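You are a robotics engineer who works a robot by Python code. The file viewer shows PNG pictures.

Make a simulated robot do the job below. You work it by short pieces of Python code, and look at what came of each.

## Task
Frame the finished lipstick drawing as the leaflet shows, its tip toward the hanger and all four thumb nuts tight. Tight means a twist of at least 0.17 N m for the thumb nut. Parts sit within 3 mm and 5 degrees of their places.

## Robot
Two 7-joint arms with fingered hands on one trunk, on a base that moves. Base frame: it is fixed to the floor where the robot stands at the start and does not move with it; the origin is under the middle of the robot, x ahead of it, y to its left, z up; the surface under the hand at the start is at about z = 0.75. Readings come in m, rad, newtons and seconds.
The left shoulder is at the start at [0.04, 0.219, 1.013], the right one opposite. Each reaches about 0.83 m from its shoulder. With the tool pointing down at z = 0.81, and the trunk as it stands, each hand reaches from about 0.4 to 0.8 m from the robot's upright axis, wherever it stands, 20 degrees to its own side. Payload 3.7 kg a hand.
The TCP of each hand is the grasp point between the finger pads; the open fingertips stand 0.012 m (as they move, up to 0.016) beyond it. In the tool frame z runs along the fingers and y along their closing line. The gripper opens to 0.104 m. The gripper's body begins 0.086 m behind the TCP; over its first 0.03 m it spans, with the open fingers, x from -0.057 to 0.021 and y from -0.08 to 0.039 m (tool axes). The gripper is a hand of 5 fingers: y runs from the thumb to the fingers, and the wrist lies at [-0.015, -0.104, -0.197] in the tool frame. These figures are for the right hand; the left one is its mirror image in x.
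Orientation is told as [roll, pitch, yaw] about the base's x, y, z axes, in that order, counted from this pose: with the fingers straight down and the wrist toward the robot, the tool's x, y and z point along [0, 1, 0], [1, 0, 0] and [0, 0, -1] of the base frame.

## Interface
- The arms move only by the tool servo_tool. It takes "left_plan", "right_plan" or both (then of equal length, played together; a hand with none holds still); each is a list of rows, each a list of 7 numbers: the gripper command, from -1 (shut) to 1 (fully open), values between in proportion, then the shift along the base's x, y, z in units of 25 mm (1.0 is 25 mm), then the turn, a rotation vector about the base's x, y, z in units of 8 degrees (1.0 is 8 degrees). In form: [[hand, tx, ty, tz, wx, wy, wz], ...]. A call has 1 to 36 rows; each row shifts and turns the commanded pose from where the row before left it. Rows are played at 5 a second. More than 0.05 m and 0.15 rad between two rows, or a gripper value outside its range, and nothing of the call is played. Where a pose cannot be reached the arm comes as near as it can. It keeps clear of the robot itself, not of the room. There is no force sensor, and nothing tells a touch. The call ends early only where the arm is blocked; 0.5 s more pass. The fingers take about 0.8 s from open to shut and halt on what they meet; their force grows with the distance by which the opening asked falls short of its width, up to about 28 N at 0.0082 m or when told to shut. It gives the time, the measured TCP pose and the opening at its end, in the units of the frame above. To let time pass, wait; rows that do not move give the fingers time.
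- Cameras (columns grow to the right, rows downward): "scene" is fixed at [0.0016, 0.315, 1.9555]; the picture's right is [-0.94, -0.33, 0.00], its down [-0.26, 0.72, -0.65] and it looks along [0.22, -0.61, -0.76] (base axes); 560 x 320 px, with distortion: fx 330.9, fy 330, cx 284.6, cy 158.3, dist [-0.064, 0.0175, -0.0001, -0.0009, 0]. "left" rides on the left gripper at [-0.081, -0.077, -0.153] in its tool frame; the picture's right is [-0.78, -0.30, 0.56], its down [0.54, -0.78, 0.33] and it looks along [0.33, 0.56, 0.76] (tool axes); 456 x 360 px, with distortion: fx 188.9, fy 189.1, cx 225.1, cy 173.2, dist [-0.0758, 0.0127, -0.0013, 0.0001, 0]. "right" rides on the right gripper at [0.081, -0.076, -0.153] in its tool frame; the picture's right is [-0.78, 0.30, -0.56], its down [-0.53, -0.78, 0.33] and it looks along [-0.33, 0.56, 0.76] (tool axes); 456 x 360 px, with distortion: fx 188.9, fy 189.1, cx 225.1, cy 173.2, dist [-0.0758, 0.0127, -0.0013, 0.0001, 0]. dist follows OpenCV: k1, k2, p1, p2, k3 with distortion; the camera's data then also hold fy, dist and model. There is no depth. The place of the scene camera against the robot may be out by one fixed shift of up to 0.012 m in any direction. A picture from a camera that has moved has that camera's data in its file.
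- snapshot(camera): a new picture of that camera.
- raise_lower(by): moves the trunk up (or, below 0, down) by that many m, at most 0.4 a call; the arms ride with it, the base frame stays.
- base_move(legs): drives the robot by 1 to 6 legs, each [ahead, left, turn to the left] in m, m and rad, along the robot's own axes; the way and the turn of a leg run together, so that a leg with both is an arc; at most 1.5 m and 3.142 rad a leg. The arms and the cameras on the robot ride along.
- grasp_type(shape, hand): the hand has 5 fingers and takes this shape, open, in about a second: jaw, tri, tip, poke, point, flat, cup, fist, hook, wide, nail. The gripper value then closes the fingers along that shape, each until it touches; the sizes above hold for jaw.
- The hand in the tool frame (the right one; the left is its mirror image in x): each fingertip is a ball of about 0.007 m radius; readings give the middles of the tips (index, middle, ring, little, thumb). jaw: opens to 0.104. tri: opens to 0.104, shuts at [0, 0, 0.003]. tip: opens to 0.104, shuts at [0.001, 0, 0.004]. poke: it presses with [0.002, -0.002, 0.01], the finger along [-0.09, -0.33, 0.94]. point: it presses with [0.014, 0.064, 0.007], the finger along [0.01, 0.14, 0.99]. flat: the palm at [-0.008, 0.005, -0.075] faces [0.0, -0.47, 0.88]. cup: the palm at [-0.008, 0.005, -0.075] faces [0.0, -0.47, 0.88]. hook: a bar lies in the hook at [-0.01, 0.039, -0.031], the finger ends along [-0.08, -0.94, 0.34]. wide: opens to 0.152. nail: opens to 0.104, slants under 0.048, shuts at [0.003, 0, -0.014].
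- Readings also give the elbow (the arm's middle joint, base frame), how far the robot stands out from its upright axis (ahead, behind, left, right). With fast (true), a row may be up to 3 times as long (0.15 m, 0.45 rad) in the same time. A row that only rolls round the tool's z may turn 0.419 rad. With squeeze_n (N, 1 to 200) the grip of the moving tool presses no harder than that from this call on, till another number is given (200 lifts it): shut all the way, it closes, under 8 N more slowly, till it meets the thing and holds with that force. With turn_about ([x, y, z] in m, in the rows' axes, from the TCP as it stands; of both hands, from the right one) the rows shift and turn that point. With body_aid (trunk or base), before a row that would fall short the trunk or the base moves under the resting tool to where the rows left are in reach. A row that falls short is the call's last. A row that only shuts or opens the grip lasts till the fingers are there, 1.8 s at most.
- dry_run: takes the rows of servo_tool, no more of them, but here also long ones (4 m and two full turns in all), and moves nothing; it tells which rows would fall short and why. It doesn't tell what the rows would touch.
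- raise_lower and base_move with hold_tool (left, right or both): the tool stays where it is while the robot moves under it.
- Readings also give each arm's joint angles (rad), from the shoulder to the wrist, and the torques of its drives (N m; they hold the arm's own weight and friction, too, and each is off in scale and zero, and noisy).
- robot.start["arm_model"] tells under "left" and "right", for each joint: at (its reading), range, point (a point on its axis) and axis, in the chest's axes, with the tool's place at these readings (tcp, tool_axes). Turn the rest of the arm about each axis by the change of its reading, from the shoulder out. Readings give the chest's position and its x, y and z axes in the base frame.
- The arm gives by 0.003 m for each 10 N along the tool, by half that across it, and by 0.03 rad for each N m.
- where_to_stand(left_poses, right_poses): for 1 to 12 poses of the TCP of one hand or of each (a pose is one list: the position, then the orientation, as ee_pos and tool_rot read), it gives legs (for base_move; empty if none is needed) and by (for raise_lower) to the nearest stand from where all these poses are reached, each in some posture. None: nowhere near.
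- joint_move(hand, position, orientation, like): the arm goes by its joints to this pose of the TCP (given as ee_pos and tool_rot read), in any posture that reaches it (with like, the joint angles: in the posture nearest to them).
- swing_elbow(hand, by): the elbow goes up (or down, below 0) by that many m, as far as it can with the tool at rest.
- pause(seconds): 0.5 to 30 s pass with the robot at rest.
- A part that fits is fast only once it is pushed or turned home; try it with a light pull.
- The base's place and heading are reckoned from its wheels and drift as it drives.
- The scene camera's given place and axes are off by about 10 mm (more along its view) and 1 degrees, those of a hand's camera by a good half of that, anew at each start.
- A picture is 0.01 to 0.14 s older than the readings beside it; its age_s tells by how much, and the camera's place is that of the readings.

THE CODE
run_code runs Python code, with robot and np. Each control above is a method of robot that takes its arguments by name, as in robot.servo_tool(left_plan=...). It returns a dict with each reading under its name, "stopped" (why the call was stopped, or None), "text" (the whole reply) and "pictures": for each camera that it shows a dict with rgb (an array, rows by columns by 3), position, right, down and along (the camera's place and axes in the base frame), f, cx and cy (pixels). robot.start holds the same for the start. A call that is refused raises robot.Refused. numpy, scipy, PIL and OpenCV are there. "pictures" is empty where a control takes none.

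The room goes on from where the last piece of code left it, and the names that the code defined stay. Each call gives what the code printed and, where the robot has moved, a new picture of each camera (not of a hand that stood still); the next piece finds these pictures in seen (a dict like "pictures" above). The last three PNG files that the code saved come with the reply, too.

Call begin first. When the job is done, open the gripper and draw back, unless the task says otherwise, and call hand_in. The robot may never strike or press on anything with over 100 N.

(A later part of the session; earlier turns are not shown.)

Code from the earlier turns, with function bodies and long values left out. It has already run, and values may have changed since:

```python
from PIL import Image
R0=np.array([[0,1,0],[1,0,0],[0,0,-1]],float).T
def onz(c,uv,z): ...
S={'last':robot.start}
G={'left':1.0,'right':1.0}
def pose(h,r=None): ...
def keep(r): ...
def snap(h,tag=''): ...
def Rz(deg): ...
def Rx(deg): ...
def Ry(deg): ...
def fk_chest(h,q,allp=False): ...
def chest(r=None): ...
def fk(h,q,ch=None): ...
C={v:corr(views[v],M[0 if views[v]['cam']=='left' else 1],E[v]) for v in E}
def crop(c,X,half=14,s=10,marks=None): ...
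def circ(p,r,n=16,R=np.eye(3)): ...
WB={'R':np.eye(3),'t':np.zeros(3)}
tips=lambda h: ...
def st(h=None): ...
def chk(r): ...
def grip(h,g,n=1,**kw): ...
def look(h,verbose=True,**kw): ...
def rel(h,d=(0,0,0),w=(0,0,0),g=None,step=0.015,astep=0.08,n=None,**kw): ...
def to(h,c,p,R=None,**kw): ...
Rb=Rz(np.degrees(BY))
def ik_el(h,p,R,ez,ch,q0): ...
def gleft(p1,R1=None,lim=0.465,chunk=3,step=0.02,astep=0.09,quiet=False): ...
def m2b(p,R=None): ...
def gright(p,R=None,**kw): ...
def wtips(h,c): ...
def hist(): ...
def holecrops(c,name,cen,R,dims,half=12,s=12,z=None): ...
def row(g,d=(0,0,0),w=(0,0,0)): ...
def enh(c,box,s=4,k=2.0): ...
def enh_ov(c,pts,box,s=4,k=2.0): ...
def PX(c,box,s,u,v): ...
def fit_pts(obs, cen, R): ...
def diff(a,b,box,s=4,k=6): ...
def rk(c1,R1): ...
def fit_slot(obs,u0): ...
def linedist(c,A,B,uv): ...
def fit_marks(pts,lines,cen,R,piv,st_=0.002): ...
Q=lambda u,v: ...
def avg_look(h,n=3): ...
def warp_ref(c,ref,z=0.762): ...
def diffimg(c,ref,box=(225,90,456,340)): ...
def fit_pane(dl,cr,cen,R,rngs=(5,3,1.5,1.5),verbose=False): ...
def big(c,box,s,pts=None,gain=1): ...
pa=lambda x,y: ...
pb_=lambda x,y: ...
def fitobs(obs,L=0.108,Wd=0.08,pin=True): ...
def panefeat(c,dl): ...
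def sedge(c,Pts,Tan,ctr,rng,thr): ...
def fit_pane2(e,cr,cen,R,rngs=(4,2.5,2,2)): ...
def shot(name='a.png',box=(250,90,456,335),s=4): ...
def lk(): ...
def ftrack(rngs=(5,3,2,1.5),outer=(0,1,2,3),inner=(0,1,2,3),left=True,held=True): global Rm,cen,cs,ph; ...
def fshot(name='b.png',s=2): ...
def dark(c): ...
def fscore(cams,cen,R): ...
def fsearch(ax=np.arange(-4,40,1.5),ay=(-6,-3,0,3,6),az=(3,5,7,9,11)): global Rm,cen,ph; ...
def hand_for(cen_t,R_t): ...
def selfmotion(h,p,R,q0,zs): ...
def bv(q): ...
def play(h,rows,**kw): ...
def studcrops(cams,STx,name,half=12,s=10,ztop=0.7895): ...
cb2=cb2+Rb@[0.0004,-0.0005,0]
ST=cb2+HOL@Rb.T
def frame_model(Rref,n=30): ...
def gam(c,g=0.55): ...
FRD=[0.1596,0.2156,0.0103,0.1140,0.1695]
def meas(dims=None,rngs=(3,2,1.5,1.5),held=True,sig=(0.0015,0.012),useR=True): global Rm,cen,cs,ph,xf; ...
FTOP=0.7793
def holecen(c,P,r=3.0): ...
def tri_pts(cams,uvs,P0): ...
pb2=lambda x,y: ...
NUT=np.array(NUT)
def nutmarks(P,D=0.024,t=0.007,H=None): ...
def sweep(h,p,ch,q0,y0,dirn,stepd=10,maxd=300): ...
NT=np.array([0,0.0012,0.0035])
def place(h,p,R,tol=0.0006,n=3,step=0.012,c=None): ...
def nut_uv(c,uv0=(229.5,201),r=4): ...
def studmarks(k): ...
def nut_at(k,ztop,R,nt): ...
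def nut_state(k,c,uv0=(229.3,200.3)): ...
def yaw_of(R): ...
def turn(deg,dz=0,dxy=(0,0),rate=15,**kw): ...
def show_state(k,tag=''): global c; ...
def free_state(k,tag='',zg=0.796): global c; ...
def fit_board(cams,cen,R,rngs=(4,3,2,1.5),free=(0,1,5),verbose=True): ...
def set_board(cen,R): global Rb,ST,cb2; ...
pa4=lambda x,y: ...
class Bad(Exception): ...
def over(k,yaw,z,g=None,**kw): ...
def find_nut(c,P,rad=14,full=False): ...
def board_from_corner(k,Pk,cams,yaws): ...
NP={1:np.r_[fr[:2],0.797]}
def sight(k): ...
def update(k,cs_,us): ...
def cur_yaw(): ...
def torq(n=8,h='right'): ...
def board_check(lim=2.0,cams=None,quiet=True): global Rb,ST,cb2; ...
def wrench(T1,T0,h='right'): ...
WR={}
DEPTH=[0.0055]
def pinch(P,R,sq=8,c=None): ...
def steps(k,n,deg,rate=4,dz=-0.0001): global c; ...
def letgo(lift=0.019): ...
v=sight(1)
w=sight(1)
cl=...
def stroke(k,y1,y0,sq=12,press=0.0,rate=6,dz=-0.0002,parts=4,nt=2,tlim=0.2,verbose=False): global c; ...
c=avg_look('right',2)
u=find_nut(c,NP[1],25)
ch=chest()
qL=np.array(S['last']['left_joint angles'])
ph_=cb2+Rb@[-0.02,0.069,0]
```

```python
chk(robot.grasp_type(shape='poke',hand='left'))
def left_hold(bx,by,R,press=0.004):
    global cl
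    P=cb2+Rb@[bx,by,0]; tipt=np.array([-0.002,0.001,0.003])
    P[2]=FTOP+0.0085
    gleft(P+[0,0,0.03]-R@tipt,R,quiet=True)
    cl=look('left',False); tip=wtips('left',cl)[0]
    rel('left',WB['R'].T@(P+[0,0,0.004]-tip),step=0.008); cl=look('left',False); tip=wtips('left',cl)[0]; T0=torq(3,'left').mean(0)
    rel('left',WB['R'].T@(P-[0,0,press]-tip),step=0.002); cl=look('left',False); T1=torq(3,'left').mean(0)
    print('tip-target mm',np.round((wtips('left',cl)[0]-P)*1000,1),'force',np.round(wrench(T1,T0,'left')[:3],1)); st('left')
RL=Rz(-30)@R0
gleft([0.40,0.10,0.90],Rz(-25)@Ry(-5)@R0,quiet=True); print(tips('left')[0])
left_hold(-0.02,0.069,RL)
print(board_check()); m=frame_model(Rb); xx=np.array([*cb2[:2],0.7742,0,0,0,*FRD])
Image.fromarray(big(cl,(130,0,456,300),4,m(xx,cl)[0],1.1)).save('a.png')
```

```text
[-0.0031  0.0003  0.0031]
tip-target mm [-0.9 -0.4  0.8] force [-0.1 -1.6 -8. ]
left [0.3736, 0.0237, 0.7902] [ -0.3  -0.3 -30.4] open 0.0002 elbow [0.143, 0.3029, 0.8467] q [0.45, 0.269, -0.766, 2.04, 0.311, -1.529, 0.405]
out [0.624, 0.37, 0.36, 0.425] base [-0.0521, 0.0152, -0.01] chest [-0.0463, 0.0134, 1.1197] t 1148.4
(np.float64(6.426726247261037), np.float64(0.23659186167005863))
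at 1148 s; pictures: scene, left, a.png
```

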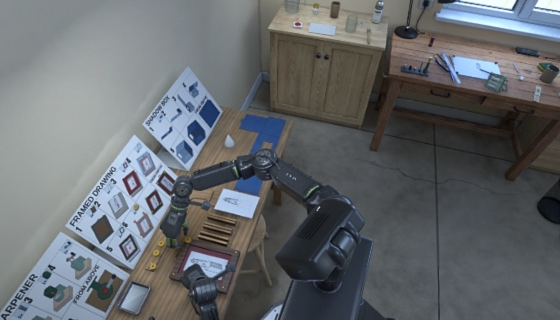

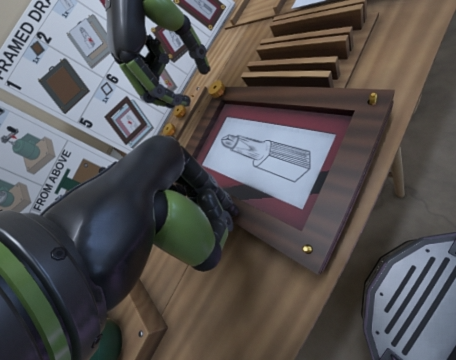

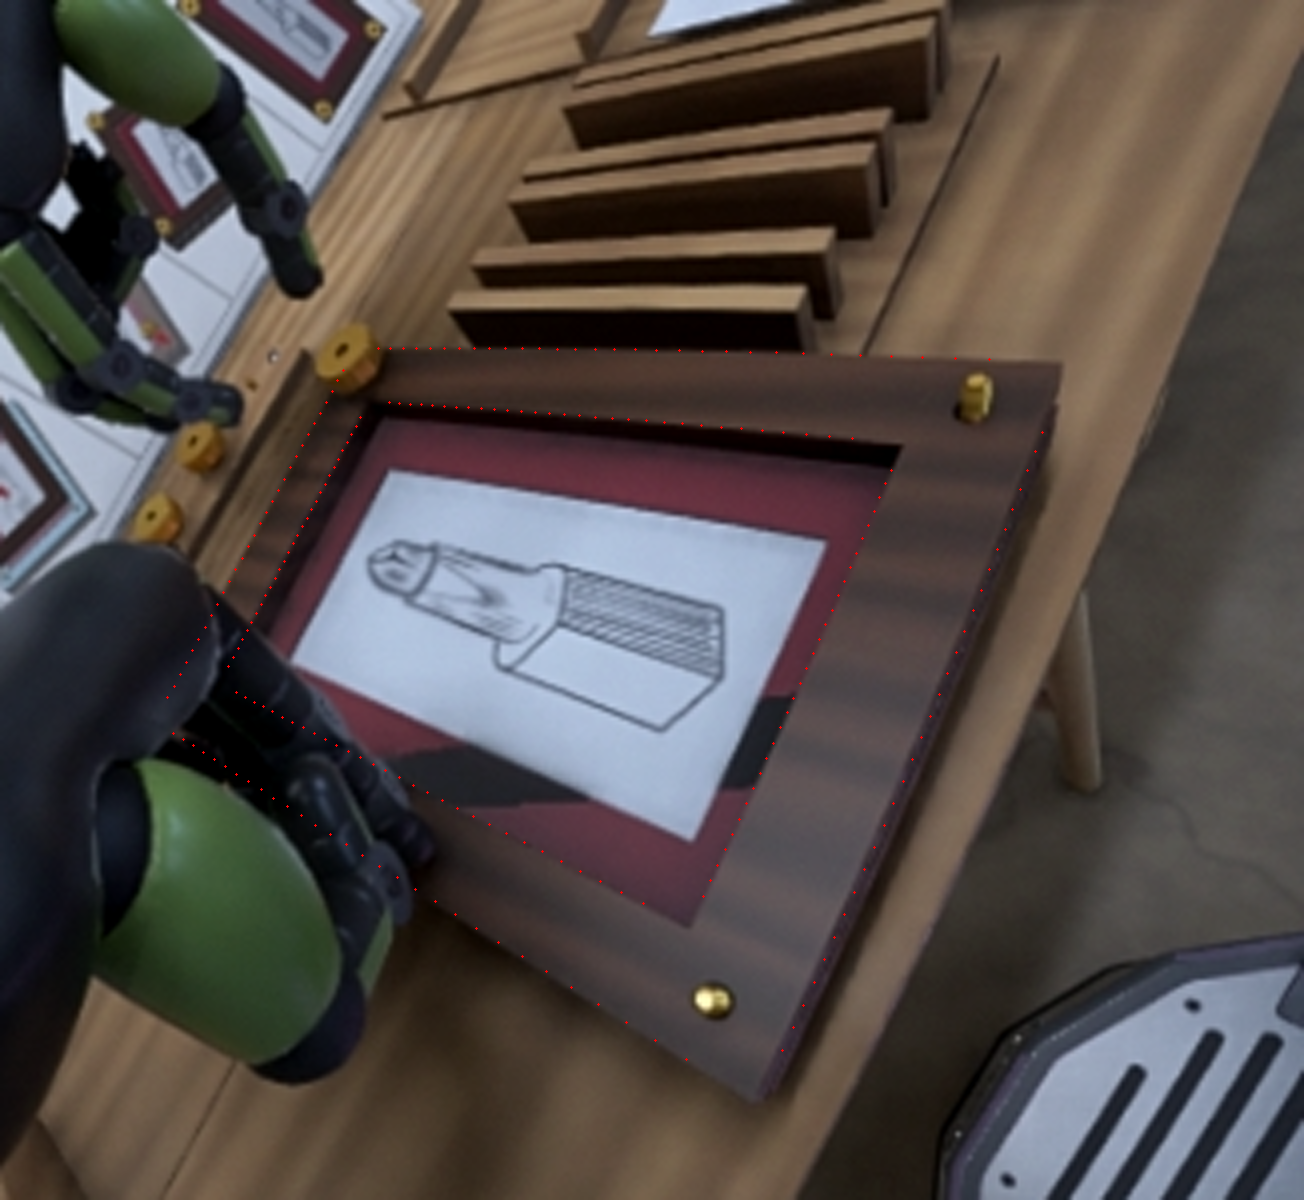

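```python
T0=torq(3,'left').mean(0); rel('left',[0,0,-0.0035],n=2); T1=torq(3,'left').mean(0); print('left extra',np.round(wrench(T1,T0,'left')[:3],1))
def both_nut(k):
    c=avg_look('right',2); cl=avg_look('left',2); u=find_nut(c,NP[k],14)
    ul=holecen(cl,onz(c,u,NP[k][2]).ravel(),3.5); P,f=tri_pts([c,cl],[u,ul],NP[k]); print('nut L+R',np.round(P*1000,1),np.round(f,1)); return P
R=Rz(85)@R0; gright(NP[1]+[0,0,0.015]-R@NT,R,quiet=True); P=both_nut(1); NP[1]=np.r_[P[:2],0.794]
def baseline(n,deg):
    turn(6,rate=6); turn(-6,rate=6); B=[torq(4).mean(0)]
    for i in range(n): turn(deg,rate=6); B.append(torq(4).mean(0))
    turn(-deg*n+6,rate=10); turn(-6,rate=6); return np.array(B)
B=baseline(8,-6); print(np.round(B,2))
def steps(k,n,deg,B,stop=0.45):
    global c
    tr=[];tl=[]; out=[]
    for i in range(n+1):
        if i: turn(deg,rate=abs(deg)/2)
        c=look('right',False); Q=c['p']+c['R']@NT; T=torq(4).mean(0); by,dby=board_check(cams=[c]); w=wrench(T,B[min(i,len(B)-1)]); out.append(-w[5])
        try: uv=np.round(find_nut(c,NP[k],10),1)
        except Bad: uv=None
        print('yaw %.1f'%yaw_of(c['R']),'off',np.round((Q-NP[k])*1000,1),'op',S['last']['right_opening'],'F',np.round(w[:3],1),'twist %.2f dt7 %.2f'%(-w[5],(T-B[min(i,len(B)-1)])[6]),'board %.1f'%by,uv,np.round(tips('right')[[0,1,4]]*1000).astype(int).tolist())
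        tr.append(big(gam(c,0.6),(205,175,255,225),4,None,1.3)); tl.append(crop(gam(C[max(j for j in C if C[j]['cam']=='left')],0.6),NP[k],20,5))
        if abs(dby)>1.0 or S['last']['right_opening']<0.0105 or -w[5]>stop or uv is None or np.linalg.norm(uv-[229.4,200.8])>3: break
    Image.fromarray(np.vstack([np.hstack(tr[-9:]),np.hstack(tl[-9:])])).save('a.png'); return out
pinch(NP[1],R,22); o=steps(1,8,-6,B)
```

```text
left extra [ 0.2 -0.3 -4.8]
nut L+R [498.2 -99.  794. ] [-0.2  0.1 -0.5  0. ]
[[16.5   0.22  5.61  0.2   0.71  0.43 -0.03]
 [16.24  0.44  5.8   0.07  0.67  0.54 -0.05]
 [16.01  0.46  5.84  0.12  0.55  0.64 -0.03]
 [15.61  0.34  5.86 -0.11  0.46  0.72 -0.04]
 [15.6   0.31  5.89 -0.16  0.3   0.82 -0.02]
 [15.53 -0.18  5.96 -0.51  0.2   0.86 -0.03]
 [15.59  0.15  5.92 -0.61  0.06  0.88 -0.03]
 [15.15 -0.1   5.97 -0.97 -0.02  0.82 -0.02]
 [14.94 -0.42  5.84 -0.83 -0.14  0.8  -0.06]]
yaw 85.0 off [-0.2 -0.  -4.5] op 0.0156 F [ 2.8 -0.4  0.5] twist 0.04 dt7 -0.07 board 6.6 [229.8 200.8] [[9, 14, 4], [-9, 15, 4], [1, -15, 2]]
yaw 79.0 off [-0.9  0.4 -4.1] op 0.0154 F [ 2.8 -1.4  0.4] twist 0.06 dt7 -0.06 board 6.5 [230.2 201.2] [[10, 14, 3], [-8, 16, 5], [0, -14, 2]]
yaw 72.9 off [-0.6 -0.4 -3.6] op 0.0134 F [ 5.1  2.1 -4.7] twist 0.05 dt7 -0.11 board 6.4 [229.9 201. ] [[8, 14, 4], [-11, 15, 5], [2, -14, 2]]
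yaw 66.6 off [ 0.2 -1.6  3.2] op 0.0092 F [  5.2   2.7 -10.5] twist -0.01 dt7 -0.18 board 6.6 None [[10, 9, 4], [-11, 13, 4], [2, -7, 1]]
at 1200 s; pictures: scene, right, a.png
```

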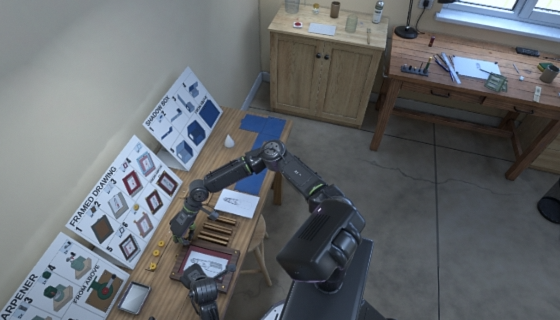

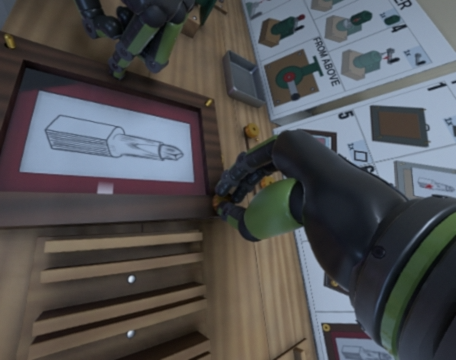

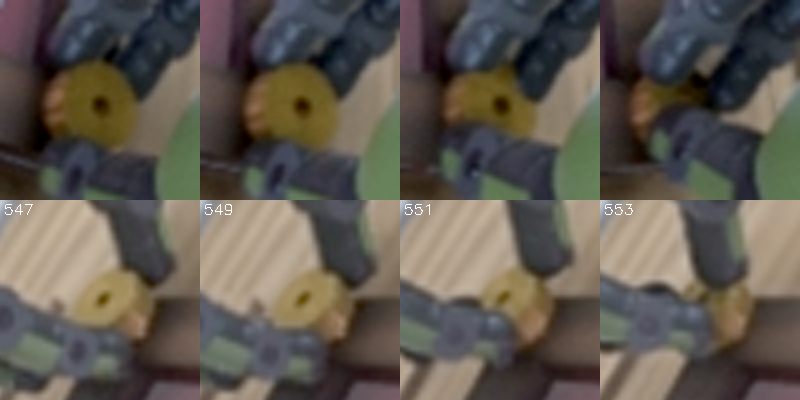

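```python
grip('right',-0.3,1); rel('right',[0,0,0.019],step=0.007)
def tipmarks(cl,cr,T):
    W=cr['p']+np.array(T)/1000@cr['R'].T; o=[]
    for w in W:
        d=w-cl['position']; d/=np.linalg.norm(d); a=np.cross(d,[0,0,1]); a/=np.linalg.norm(a); o.append(circ(w,0.007,14,np.c_[a,np.cross(d,a),d])); o.append(w[None])
    return np.vstack(o)
ims=[]
for il,T in ((547,[[9,14,4],[-9,15,4],[0,-15,2]]),(551,[[8,14,4],[-11,15,5],[2,-14,2]])):
    ims.append(crop(gam(C[il],0.6),NP[1],22,14,marks=np.vstack([tipmarks(C[il],C[il-1],T),circ(NP[1],0.0115,12)])))
il=493; ims.append(crop(gam(C[il],0.6),np.array([0.5128,-0.0802,0.794]),22,14,marks=np.vstack([tipmarks(C[il],C[il-1],[[9.5,14.6,4.1],[-9.2,15.1,4.1],[0.1,-15.8,2.7]]),circ([0.5128,-0.0802,0.794],0.0115,12)])))
Image.fromarray(np.hstack(ims)).save('a.png')
```

```text
at 1203 s; pictures: scene, right, a.png
```

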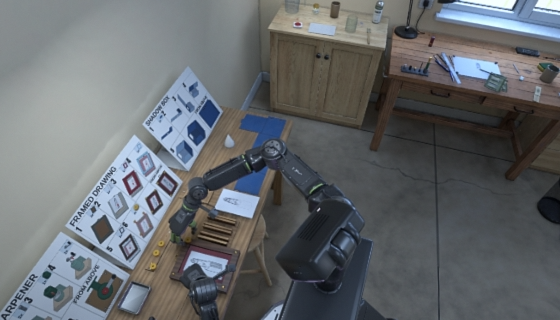

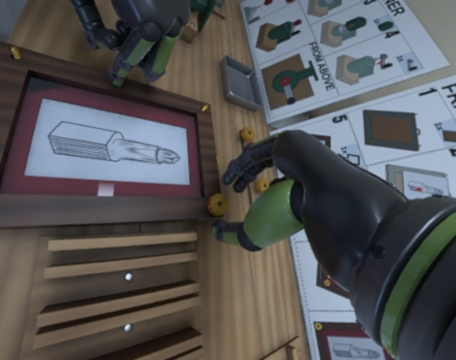

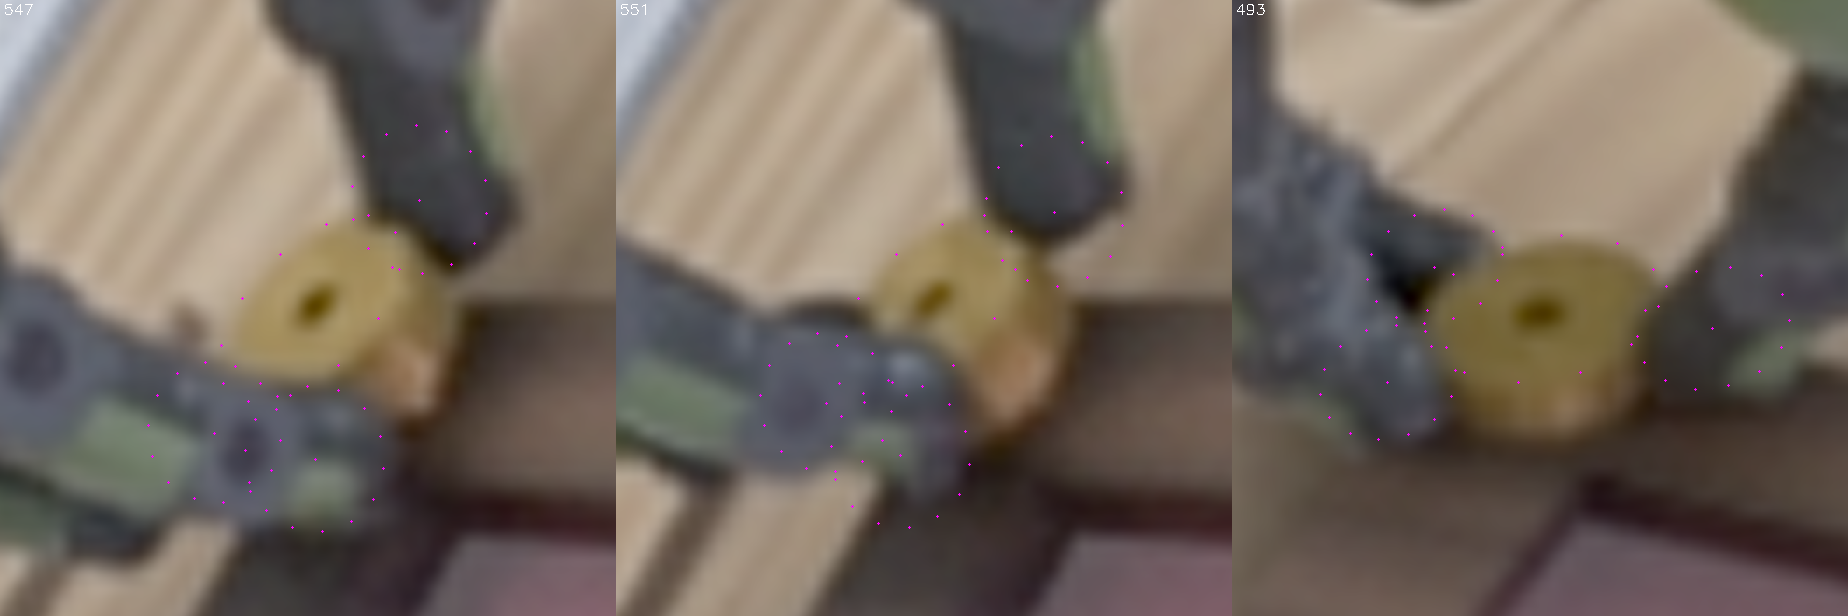

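```python
def height(k):
    y=cur_yaw(); turn(-75-y,rate=14); v=sight(k); turn(160,rate=14); w=sight(k)
    P,f=tri_pts([v[0],w[0]],[v[1],w[1]],NP[k]); print('pair',np.round(P*1000,2),np.round(f,1)); return P
P=height(1); NP[1]=P.copy(); both_nut(1); print(board_check())
DEPTH[0]=0.0045
for i in range(2):
    why,mz=stroke(1,85,-75,sq=6,parts=8)
    if why: break
v=sight(1); turn(85-cur_yaw(),rate=14); w=sight(1); update(1,[v[0],w[0]],[v[1],w[1]]); both_nut(1)
```

```text
pair [498.81 -99.81 794.39] [-0.  -0.4 -0.1 -0.3]
nut L+R [ 499.  -100.1  794.1] [-0.2  0.1 -0.4  0. ]
(np.float64(6.6046726013105435), np.float64(-0.03987580748759889))
off [3.4 0.7 6.7] op [16, 15, 0] t7 [-0.06, -0.01, -0.02] board 6.5>6.7 yaw 25 grip F [ -4.3   2.  -14. ] Mz -0.05 dt7 0.01
nut [498.  -99.6 795.4] res 0.1 | nut L+R [499.  -99.2 793.4] [-0.2  0.1 -0.3  0. ]
at 1232 s; pictures: scene, right, a.png
```

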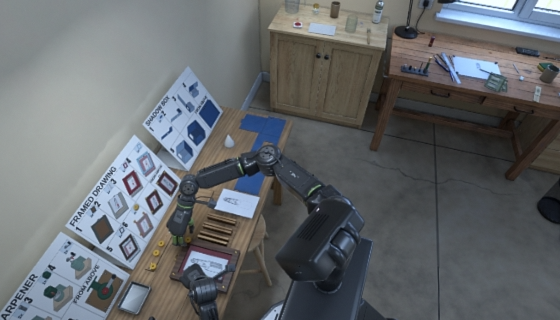

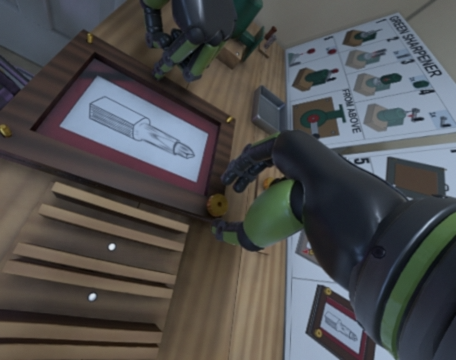

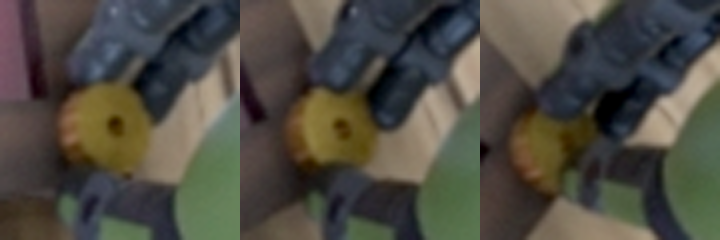

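```python
def approach(k,yaw,depth):
    P=NP[k]; R=Rz(yaw)@R0; dp=np.array([0,0,depth]); c=look('right',False); tgt=P-dp-R@NT
    to('right',c,np.r_[tgt[:2],c['p'][2]],R); c=look('right',False); to('right',c,tgt+[0,0,0.0005],R,step=0.007)
    for i in range(4):
        c=look('right',False); u=find_nut(c,P,8); Q=onz(c,u,P[2]).ravel(); tgt=0.5*(Q+P)-dp-R@NT; e=tgt-c['p']
        if np.linalg.norm(e)<0.0007 or i==3: break
        to('right',c,c['p']+0.75*e,R)
    print('approach err',np.round(e*1000,1)); return c
def probe(k,tag,T0,n=2):
    global c
    c=look('right',False); cl=look('left',False); T=np.vstack([[S['last']['right_joint torques']],torq(n)]).mean(0) if n else np.array(S['last']['right_joint torques']); w=wrench(T,T0)
    print(tag,'yaw %.1f'%yaw_of(c['R']),'off',np.round((c['p']+c['R']@NT-NP[k])*1000,1),'op',S['last']['right_opening'],'F',np.round(w[:3],1),'twist %.2f'%-w[5],np.round(tips('right')[[0,1,4]]*1000,1).tolist())
    TR.append(big(gam(c,0.6),(205,175,255,225),4,None,1.3)); TL.append(crop(gam(cl,0.6),NP[k],20,5))
    Image.fromarray(np.vstack([np.hstack(TR[-9:]),np.hstack(TL[-9:])])).save('a.png'); return -w[5]
NP[1][2]=0.794; TR=[];TL=[]
turn(45-cur_yaw(),rate=10); grip('right',-0.4,1,squeeze_n=200)
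approach(1,45,0.006); T0=torq(4).mean(0); probe(1,'open',T0)
for g in (-0.58,-0.64,-0.70,-0.76,-0.76):
    grip('right',g,2); probe(1,'g %.2f'%g,T0)
    if S['last']['right_opening']<0.0125: break
```

```text
approach err [ 0.2 -0.  -0.1]
open yaw 44.7 off [ 0.1  0.5 -6.2] op 0.0326 F [-0.2  0.2  1.1] twist 0.05 [[8.9, 23.1, 3.7], [-8.4, 22.9, 3.8], [-0.1, -23.2, 1.9]]
g -0.58 yaw 44.6 off [0.7 0.9 2.8] op 0.0217 F [-1.3  1.2 -3.9] twist -0.06 [[7.8, 18.4, 4.5], [-8.1, 17.7, 2.9], [0.3, -17.4, 2.0]]
g -0.64 yaw 44.7 off [ 0.4  0.9 -4.6] op 0.0187 F [-1.7 -0.1 -1.8] twist 0.01 [[9.8, 16.8, 3.9], [-8.8, 17.3, 4.3], [0.1, -17.7, 3.2]]
g -0.70 yaw 44.6 off [1.3 1.4 3.7] op 0.0162 F [  0.1   1.2 -14.7] twist -0.01 [[8.6, 13.9, 3.1], [-9.4, 15.1, 3.9], [-0.7, -13.7, 1.8]]
g -0.76 yaw 44.7 off [1.6 2.1 5.5] op 0.0151 F [ -1.4   0.5 -16.7] twist 0.04 [[9.0, 13.0, 3.6], [-8.7, 10.7, 1.1], [-0.6, -15.3, 3.6]]
g -0.76 yaw 44.8 off [2.3 2.8 5.9] op 0.0151 F [ -2.1  -0.9 -14.5] twist 0.15 [[8.7, 12.6, 4.0], [-8.4, 11.2, 1.0], [-1.0, -15.6, 2.7]]
at 1264 s; pictures: scene, right, a.png
```

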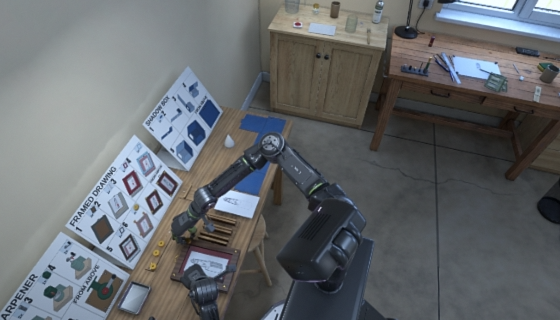

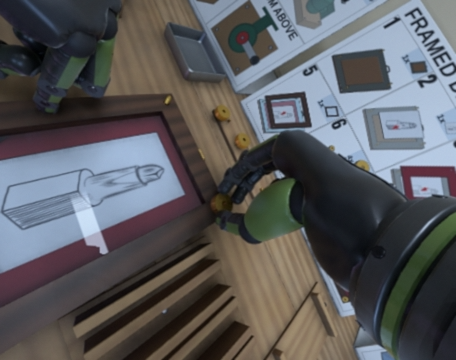

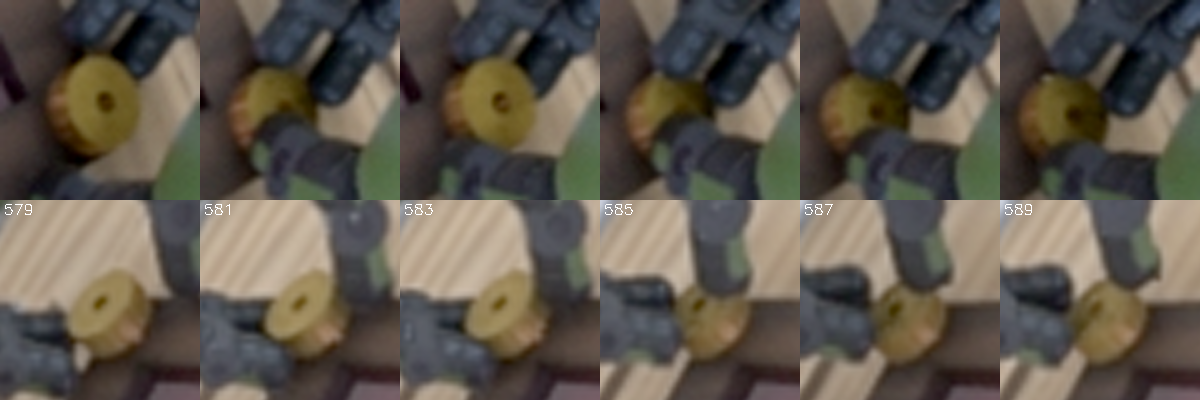

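```python
grip('right',-0.3,1); rel('right',[0,0,0.015],step=0.007)
c=look('right',False); NP[1]=onz(c,find_nut(c,NP[1],14),0.794).ravel(); print(NP[1],board_check())
approach(1,45,0.0025); T0=torq(4).mean(0)
def burst(g,n=5,**kw):
    grip('right',g,1,**kw); L=[]
    for i in range(n):
        s_=snap('right'); L.append((s_,S['last']['time_s'],S['last']['right_opening'],S['last']['right_ee_pos'][2],np.round(tips('right')[[0,1,4]]*1000).astype(int).tolist(),S['last']['right_joint torques'][0]))
    print('g',g,[(l[1],l[2],l[3],l[5]) for l in L],L[-1][4])
    return np.hstack([big(gam(l[0],0.6),(205,175,255,225),4,None,1.3) for l in L])
rows=[burst(g) for g in (-0.58,-0.66,-0.74,-0.82)]
Image.fromarray(np.vstack(rows)).save('b.png'); TR=[];TL=[]; probe(1,'end',T0)
```

```text
[ 0.4996 -0.0977  0.794 ] (np.float64(7.645015232373), np.float64(0.9024099956706113))
approach err [-0.7 -0.   0.4]
g -0.58 [(1272.7, 0.023, 0.7957, 15.87), (1272.7, 0.023, 0.7957, 15.87), (1272.7, 0.023, 0.7957, 15.87), (1272.7, 0.023, 0.7957, 15.87), (1272.7, 0.023, 0.7957, 15.87)] [[9, 18, 4], [-9, 18, 3], [0, -18, 2]]
g -0.66 [(1273.4, 0.0197, 0.7953, 15.62), (1273.4, 0.0197, 0.7953, 15.62), (1273.4, 0.0197, 0.7953, 15.62), (1273.4, 0.0197, 0.7953, 15.62), (1273.4, 0.0197, 0.7953, 15.62)] [[9, 17, 4], [-9, 15, 3], [0, -16, 3]]
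g -0.74 [(1274.1, 0.0174, 0.7954, 15.09), (1274.1, 0.0174, 0.7954, 15.09), (1274.1, 0.0174, 0.7954, 15.09), (1274.1, 0.0174, 0.7954, 15.09), (1274.1, 0.0174, 0.7954, 15.09)] [[8, 18, 3], [-9, 15, 3], [-1, -16, 3]]
g -0.82 [(1274.8, 0.0164, 0.7956, 15.46), (1274.8, 0.0164, 0.7956, 15.46), (1274.8, 0.0164, 0.7956, 15.46), (1274.8, 0.0164, 0.7956, 15.46), (1274.8, 0.0164, 0.7956, 15.46)] [[8, 14, 3], [-10, 12, 2], [-1, -11, 2]]
end yaw 45.0 off [2.2 1.3 3.3] op 0.0089 F [-2.9  1.  -3.9] twist -0.04 [[10.4, 13.9, 4.6], [-8.6, 4.1, -0.2], [4.1, 1.9, -1.8]]
at 1276 s; pictures: scene, right, left, b.png, a.png
```

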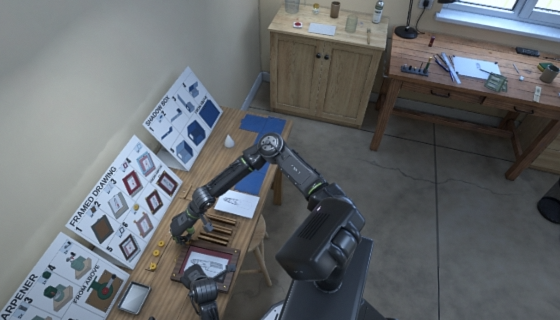

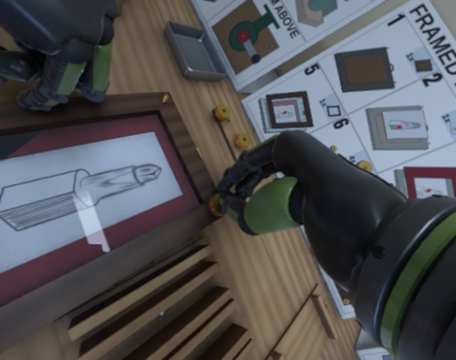

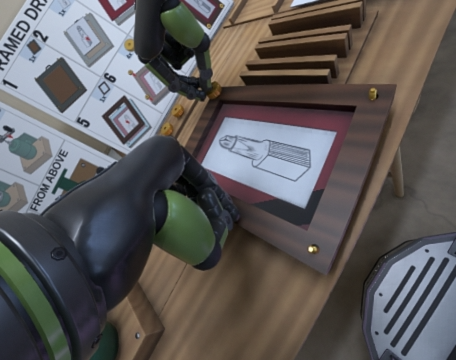

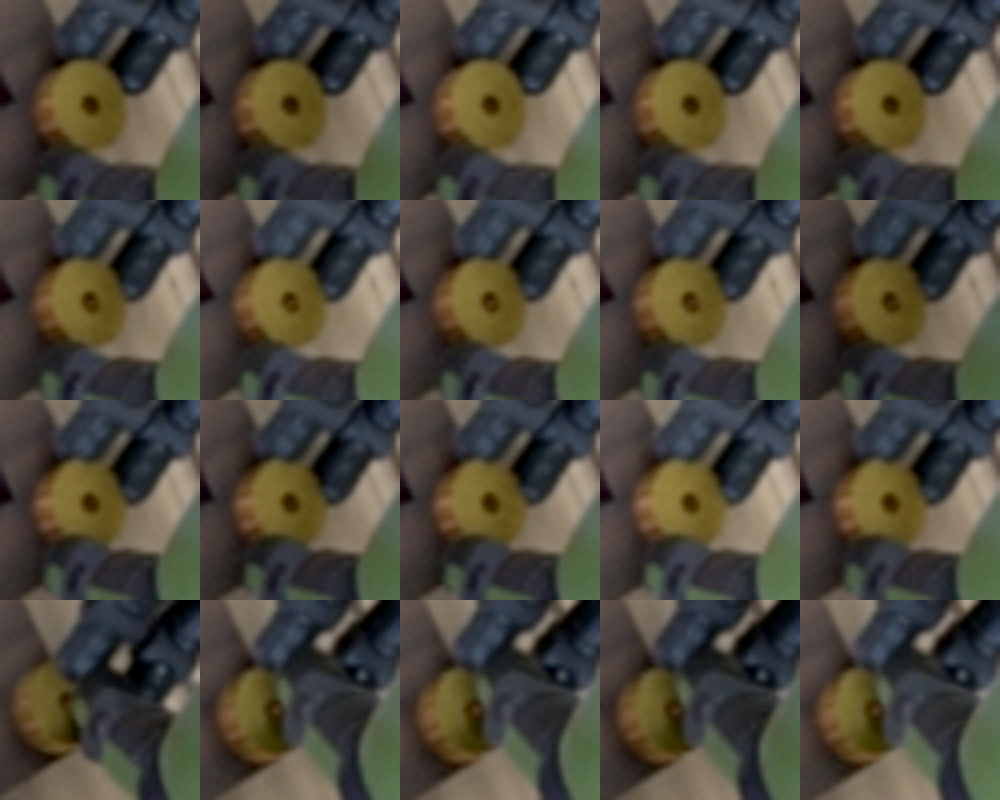

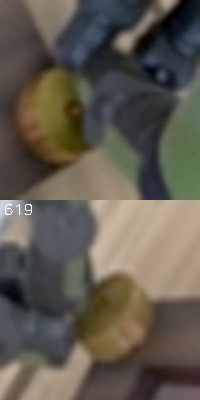

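```python
grip('right',-0.3,1); rel('right',[0,0,0.018],step=0.007); turn(85-cur_yaw(),rate=10)
c=look('right',False); NP[1]=onz(c,find_nut(c,NP[1],14),0.794).ravel(); print(NP[1],board_check()); both_nut(1)
grip('right',-1,2,squeeze_n=200); TT=np.mean([ (keep(robot.pause(seconds=0.5)),tips('right')[[0,1,4]])[1] for i in range(3)],0); print(np.round(TT*1000,1))
def circum(T):
    a,b,c_=T[:,:2]; A=2*np.array([b-a,c_-a]); return np.linalg.solve(A,[b@b-a@a,c_@c_-a@a])
CC=np.r_[circum(TT),TT[:,2].mean()]; print(CC,np.linalg.norm(TT[0,:2]-CC[:2]))
R=Rz(85)@R0
c=place('right',NP[1]+[0,0,0.0105]-R@CC,R,tol=0.0006,step=0.006); T0=torq(4).mean(0); TR=[];TL=[]
def turn(deg,dz=0,dxy=(0,0),rate=15,about=None,**kw):
    n=max(1,int(np.ceil(abs(deg)/rate))); p,R=pose('right'); off=R@(NT if about is None else about)
    d=WB['R'].T@np.r_[dxy,dz]
    return play('right',[[G['right'],*(d/n/0.025),0,0,deg/n/8]]*n,turn_about=[float(v) for v in off],**kw)
def probe(k,tag,T0,n=3,ref=None):
    global c
    T=torq(n).mean(0); keep(robot.pause(seconds=0.5)); T=(T*n+np.array(S['last']['right_joint torques']))/(n+1); c=look('right',False); cl=look('left',False); w=wrench(T,T0); WR['T']=T
    print(tag,'yaw %.1f'%yaw_of(c['R']),'off',np.round((c['p']+c['R']@(NT if ref is None else ref)-NP[k])*1000,1),'op',S['last']['right_opening'],'F',np.round(w[:3],1),'twist %.2f'%-w[5],np.round(tips('right')[[0,1,4]]*1000,1).tolist())
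    TR.append(big(gam(c,0.6),(205,175,255,225),4,None,1.3)); TL.append(crop(gam(cl,0.6),NP[k],20,5))
    Image.fromarray(np.vstack([np.hstack(TR[-9:]),np.hstack(TL[-9:])])).save('a.png'); return w
for i in range(4):
    rel('right',[0,0,-0.004],step=0.002); w=probe(1,'press',T0,ref=CC)
    if w[2]<-22: break
```

```text
[ 0.4991 -0.0958  0.794 ] (np.float64(8.1839891652929), np.float64(0.5389739329198999))
nut L+R [499.  -95.9 793.8] [-0.2  0.1 -0.5  0. ]
[[ 12.    6.1   5.3]
 [-10.3  -1.7   0.5]
 [  3.6   3.2  -0.7]]
[ 0.3295 -0.9307  0.0017] 0.9891494718770343
SHORT right hand out of reach, approached as far as the arm can row 29 (row 29: the arm is stretched; short by 0.006 m and 0.0 rad)
Traceback (most recent call last):
  File "code136", line 8, in place
    to(h,c,c['p']+g*e,R,step=step); c=None
    ~~^^^^^^^^^^^^^^^^^^^^^^^^^^^^
  File "code28", line 9, in to
    return rel(h,WB['R'].T@(np.array(p)-c['p']),WB['R'].T@w,**kw)
  File "code23", line 4, in rel
    return play(h,rows_between(np.zeros(3),np.eye(3),np.array(d,float),Rot.from_rotvec(np.radians(w)).as_matrix(),G[h],step,astep,n),**kw)
  File "code120", line 6, in play
    if 'out of reach' in k: print('SHORT',k,r[k]); raise Halt(k)
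                                                   ^^^^^^^^^^^^^
Halt: right hand out of reach, approached as far as the arm can
at 1290 s; pictures: scene, right
```

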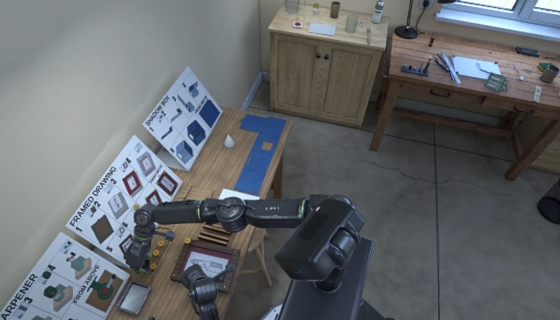

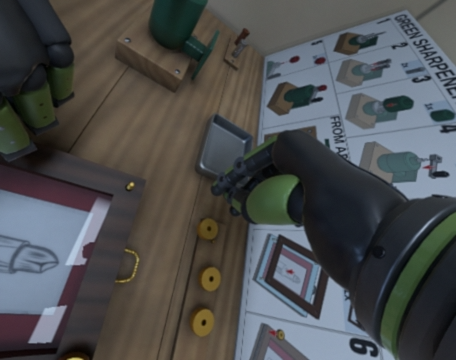

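```python
st('right'); c=look('right'); print(wtips('right',c)); print(S['last']['right_joint torques'])
rel('right',[-0.02,-0.02,0.03],step=0.01); grip('right',-0.3,1)
gright([0.54,-0.05,0.86],Rz(40)@R0,quiet=True); c=avg_look('right',2)
for k in range(3): print(k,np.round((onz(c,find_nut(c,NUT[k],10),NUT[k][2]).ravel()-NUT[k])*1000,1))
_place=place
def place(h,p,R,maxd=0.06,**kw):
    c=look(h,False)
    if np.linalg.norm(np.array(p)-c['p'])>maxd: raise Bad('too far %s'%(np.array(p)-c['p']))
    return _place(h,p,R,c=c,**kw)
R=Rz(85)@R0; gright(NP[1]+[0,0,0.022],R,quiet=True)
for g in (-0.8,-0.88,-0.94):
    grip('right',g,2); print(g,S['last']['right_opening'],np.round(tips('right')[[0,1,4]]*1000,1).tolist())
```

```text
right [0.5709, 0.0499, 0.8134] [ 0.1  0.2 84.5] open 0.0 elbow [0.2951, -0.1341, 1.0644] q [1.384, -0.18, -1.564, 0.157, 2.133, -1.173, -1.326]
out [0.682, 0.369, 0.361, 0.282] base [-0.0521, 0.0152, -0.01] chest [-0.0456, 0.0152, 1.1216] t 1290.1
loc 625 inl 123 / 138 med 0.30 e [ 1.3 -0.1 -1.  -0.4  0.8 -2.7]
 tcp(map) [0.5684 0.0537 0.8125] rpy [ 0.01  0.18 84.72]  read [0.5698 0.0545 0.8135]
[[0.5546 0.0624 0.8075]
 [0.579  0.0487 0.8131]
 [0.5925 0.0465 0.878 ]
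 [0.6065 0.0443 0.8831]
 [0.5673 0.0635 0.8147]]
[18.38, -0.79, 2.36, 0.44, 0.98, 0.15, -0.04]
0 [-0.2  0.1  0. ]
1 [-0.1  0.1  0. ]
2 [-0.1  0.2  0. ]
-0.8 0.0078 [[8.6, 11.0, 3.3], [-8.7, 11.1, 2.7], [0.0, -11.3, 2.8]]
-0.88 0.0059 [[8.6, 11.0, 3.3], [-9.2, 9.3, 3.6], [0.0, -11.3, 2.8]]
-0.94 0.005 [[7.8, 6.0, 3.5], [-7.8, 4.9, 1.6], [0.7, -2.4, -0.1]]
at 1302 s; pictures: scene, right
```

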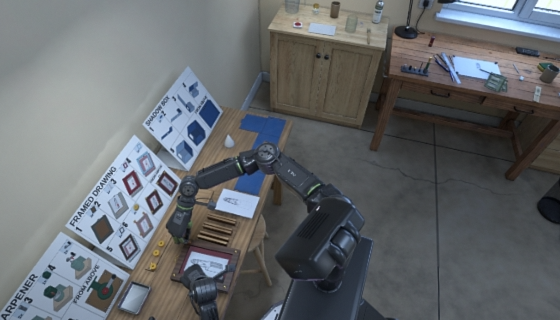

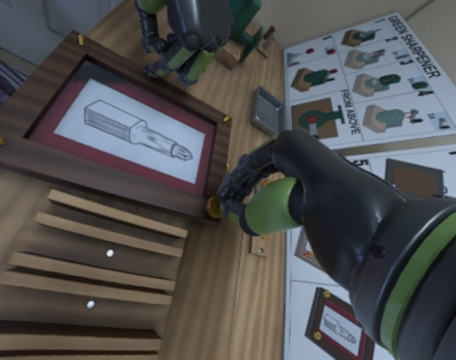

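```python
def cluster(sq=5):
    grip('right',-0.7,1,squeeze_n=sq); grip('right',-1,2,squeeze_n=sq); keep(robot.pause(seconds=0.5)); TT=tips('right')[[0,1,4]]; print('cluster',np.round(TT*1000,1).tolist())
    if not (TT[2,1]<-0.002 and TT[0,1]>0.002 and TT[1,1]>0.001): raise Bad('cluster')
    return TT
TT=cluster(5); CC=np.array([0,0.0025,0.003])
c=place('right',NP[1]+[0,0,0.0105]-R@CC,R,tol=0.0006,step=0.006); T0=torq(4).mean(0); TR=[];TL=[]
def turn(deg,dz=0,dxy=(0,0),rate=15,about=None,**kw):
    n=max(1,int(np.ceil(abs(deg)/rate))); p,R=pose('right'); off=R@(NT if about is None else about)
    d=WB['R'].T@np.r_[dxy,dz]
    return play('right',[[G['right'],*(d/n/0.025),0,0,deg/n/8]]*n,turn_about=[float(v) for v in off],**kw)
def probe(k,tag,T0,n=3,ref=None):
    global c
    T=torq(n).mean(0); keep(robot.pause(seconds=0.5)); T=(T*n+np.array(S['last']['right_joint torques']))/(n+1); c=look('right',False); cl=look('left',False); w=wrench(T,T0); WR['T']=T
    print(tag,'yaw %.1f'%yaw_of(c['R']),'off',np.round((c['p']+c['R']@(NT if ref is None else ref)-NP[k])*1000,1),'op',S['last']['right_opening'],'F',np.round(w[:3],1),'twist %.2f'%-w[5],np.round(tips('right')[[0,1,4]]*1000,1).tolist())
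    TR.append(big(gam(c,0.6),(205,175,255,225),4,None,1.3)); TL.append(crop(gam(cl,0.6),NP[k],20,5))
    Image.fromarray(np.vstack([np.hstack(TR[-9:]),np.hstack(TL[-9:])])).save('a.png'); return w
for i in range(4):
    rel('right',[0,0,-0.004],step=0.002); w=probe(1,'press',T0,ref=CC)
    if w[2]<-20: break
```

```text
cluster [[11.8, 7.9, 4.9], [-9.8, 2.9, 3.2], [2.2, -3.7, 3.4]]
placed err mm [-0.7  0.2  0. ] deg 0.22
press yaw 84.8 off [0.9 0.6 9.1] op 0.0 F [ 0.3  0.  -5.3] twist -0.05 [[9.5, 5.7, 5.1], [-9.0, 1.3, 3.3], [1.1, -3.7, 3.0]]
press yaw 84.7 off [ 3.3 -0.5 10.2] op 0.0 F [ -0.1   0.9 -10.5] twist -0.07 [[12.9, 4.8, 5.1], [-10.4, 4.5, 3.7], [0.7, 4.0, 1.4]]
press yaw 84.8 off [2.  2.2 8.5] op 0.0 F [ -1.    3.6 -16.2] twist -0.00 [[12.6, 7.4, 4.9], [-10.2, 2.6, 3.1], [3.7, 3.5, -0.2]]
press yaw 84.7 off [5.2 0.4 6.5] op 0.0 F [ -2.    3.6 -19.6] twist -0.10 [[12.4, 11.8, 5.6], [-10.4, 3.9, 2.7], [3.3, 2.7, 1.3]]
at 1321 s; pictures: scene, right, a.png
```

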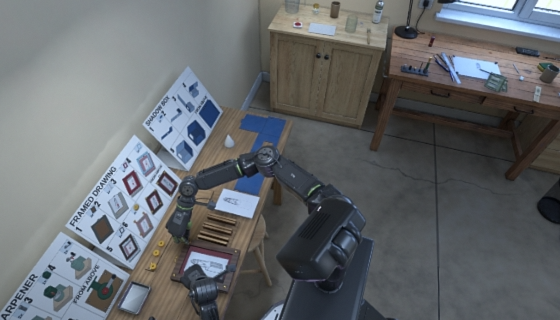

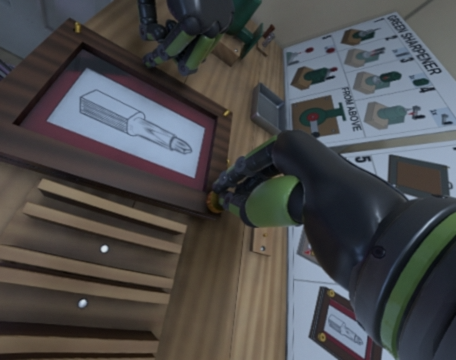

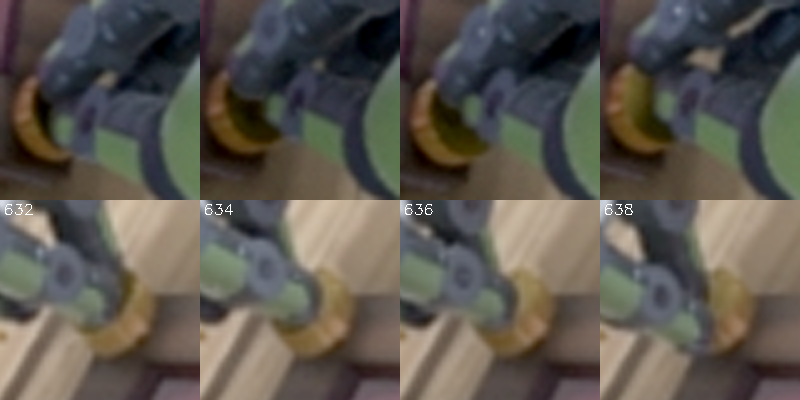

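```python
rel('right',[0,0,0.028],step=0.007); grip('right',-0.3,2,squeeze_n=200)
c=look('right',False); NP[1]=onz(c,find_nut(c,NP[1],16),0.794).ravel(); print(NP[1],board_check()); both_nut(1)
TT=tips('right')[[0,1,4]]; print(np.round(TT*1000,1).tolist()); C2=np.array([0,0.0238,0.004])
c=place('right',NP[1]+[0,0,0.0105]-R@C2,R,tol=0.0006,step=0.006); T0=torq(4).mean(0); TR=[];TL=[]
def probe(k,tag,T0,n=3,ref=None):
    global c
    T=torq(n).mean(0); keep(robot.pause(seconds=0.5)); T=(T*n+np.array(S['last']['right_joint torques']))/(n+1); c=look('right',False); cl=look('left',False); w=wrench(T,T0); WR['T']=T
    print(tag,'yaw %.1f'%yaw_of(c['R']),'off',np.round((c['p']+c['R']@(NT if ref is None else ref)-NP[k])*1000,1),'op',S['last']['right_opening'],'F',np.round(w[:3],1),'twist %.2f'%-w[5],np.round(tips('right')[[0,1,4]]*1000,1).tolist())
    TR.append(crop(gam(c,0.6),NP[k],25,4)); TL.append(crop(gam(cl,0.6),NP[k],20,5))
    Image.fromarray(np.vstack([np.hstack(TR[-9:]),np.hstack(TL[-9:])])).save('a.png'); return w
def wrench(T1,T0,h='right'):
    q=S['last'][h+'_joint angles']; p,R,pts,ax=fk_chest(h,q,True); pn=p+R@WR.get('ref',NT)
    J=np.array([np.r_[np.cross(ax[i],pn-pts[i]),ax[i]] for i in range(7)]); sg=np.array([0.6,0.6,0.4,0.4,0.08,0.08,0.03])
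    pri=np.diag([1/30,1/30,1/30,1/0.08,1/0.08,1/2.])
    return np.linalg.lstsq(np.vstack([J/sg[:,None],pri]),np.r_[(T1-T0)/sg,np.zeros(6)],rcond=None)[0]
WR['ref']=C2+[0,0,0.008]
probe(1,'free',T0,ref=C2)
for i in range(4):
    rel('right',[0,0,-0.004],step=0.002); w=probe(1,'press',T0,ref=C2)
    if w[2]<-20: break
```

```text
[ 0.4989 -0.0953  0.794 ] (np.float64(8.078335587150761), np.float64(-0.10565357814213883))
nut L+R [498.7 -95.5 794.1] [-0.2  0.1 -0.4  0. ]
[[8.0, 25.1, 4.1], [-8.4, 25.9, 3.7], [-0.1, -25.5, 2.8]]
placed err mm [-0.  -0.4  0.3] deg 0.30
free yaw 84.9 off [ 0.9 -0.1 10.5] op 0.0362 F [ 0.2 -0.  -0.2] twist -0.04 [[8.0, 25.1, 4.1], [-8.4, 25.9, 3.7], [-0.1, -25.5, 2.8]]
press yaw 84.9 off [0.8 0.4 8.1] op 0.0361 F [-0.1 -0.  -2.1] twist -0.05 [[9.0, 25.3, 4.6], [-8.4, 25.9, 3.7], [-0.1, -25.5, 2.8]]
press yaw 84.9 off [0.5 0.9 7.3] op 0.0368 F [ 1.9  1.1 -7.9] twist -0.03 [[8.5, 24.9, 3.1], [-9.3, 25.0, 2.9], [-0.1, -25.5, 2.8]]
press yaw 85.0 off [1.7 0.5 8. ] op 0.0356 F [  3.7   1.6 -14.7] twist -0.02 [[9.4, 25.1, 3.5], [-9.3, 24.7, 4.4], [-0.1, -25.5, 2.8]]
press yaw 84.9 off [1.9 1.4 7.6] op 0.0363 F [  2.7   1.5 -20.9] twist -0.09 [[8.7, 24.6, 4.1], [-8.2, 24.4, 4.2], [-0.1, -25.5, 2.8]]
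at 1340 s; pictures: scene, right, a.png
```

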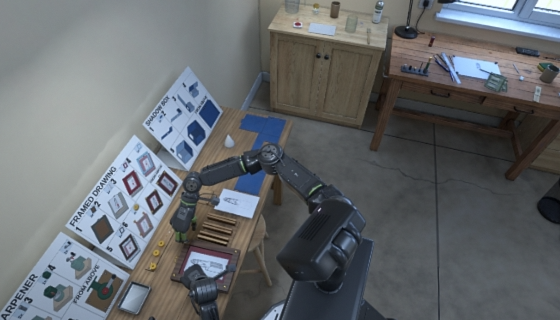

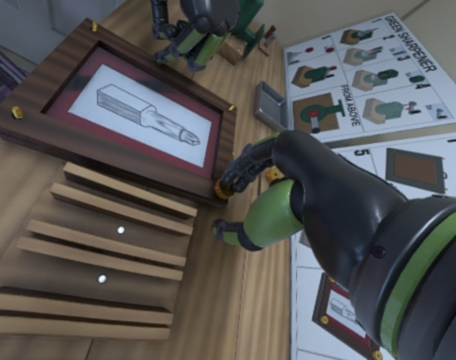

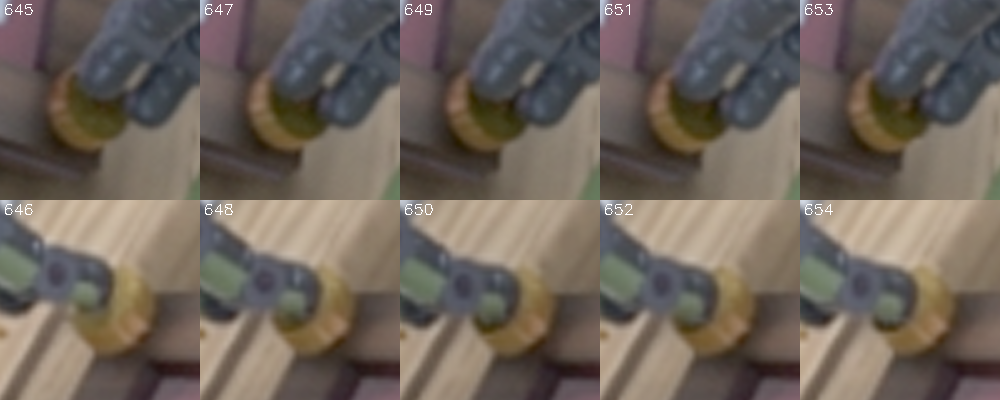

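```python
def Bat(y): return np.array([np.interp(-y,-(85-6*np.arange(len(B))),B[:,j]) for j in range(7)])
TR=[];TL=[]
rel('right',[-0.001,-0.001,-0.002],n=1); probe(1,'start',Bat(85),ref=C2)
for i in range(6):
    turn(-8,rate=4,about=C2+[0,0.0007,0]); w=probe(1,'turn',Bat(85-8*(i+1)),ref=C2)
    off=c['p']+c['R']@C2-NP[1]
    if off[2]<0.0055 or -w[5]>0.3 or np.linalg.norm(off[:2])>0.004: break
print(board_check())
```

```text
start yaw 84.9 off [1.5 3.5 5.8] op 0.0382 F [  1.2  -1.  -20.3] twist -0.00 [[8.7, 28.9, 4.4], [-9.0, 24.2, 2.6], [-0.1, -25.5, 2.8]]
turn yaw 77.5 off [1.  6.3 5.5] op 0.0359 F [  0.1  -7.9 -16.2] twist 0.10 [[9.1, 25.9, 4.8], [-8.6, 22.3, 1.9], [-0.1, -25.5, 2.8]]
(np.float64(8.280715781446835), np.float64(0.20238019429607412))
at 1345 s; pictures: scene, right, a.png
```

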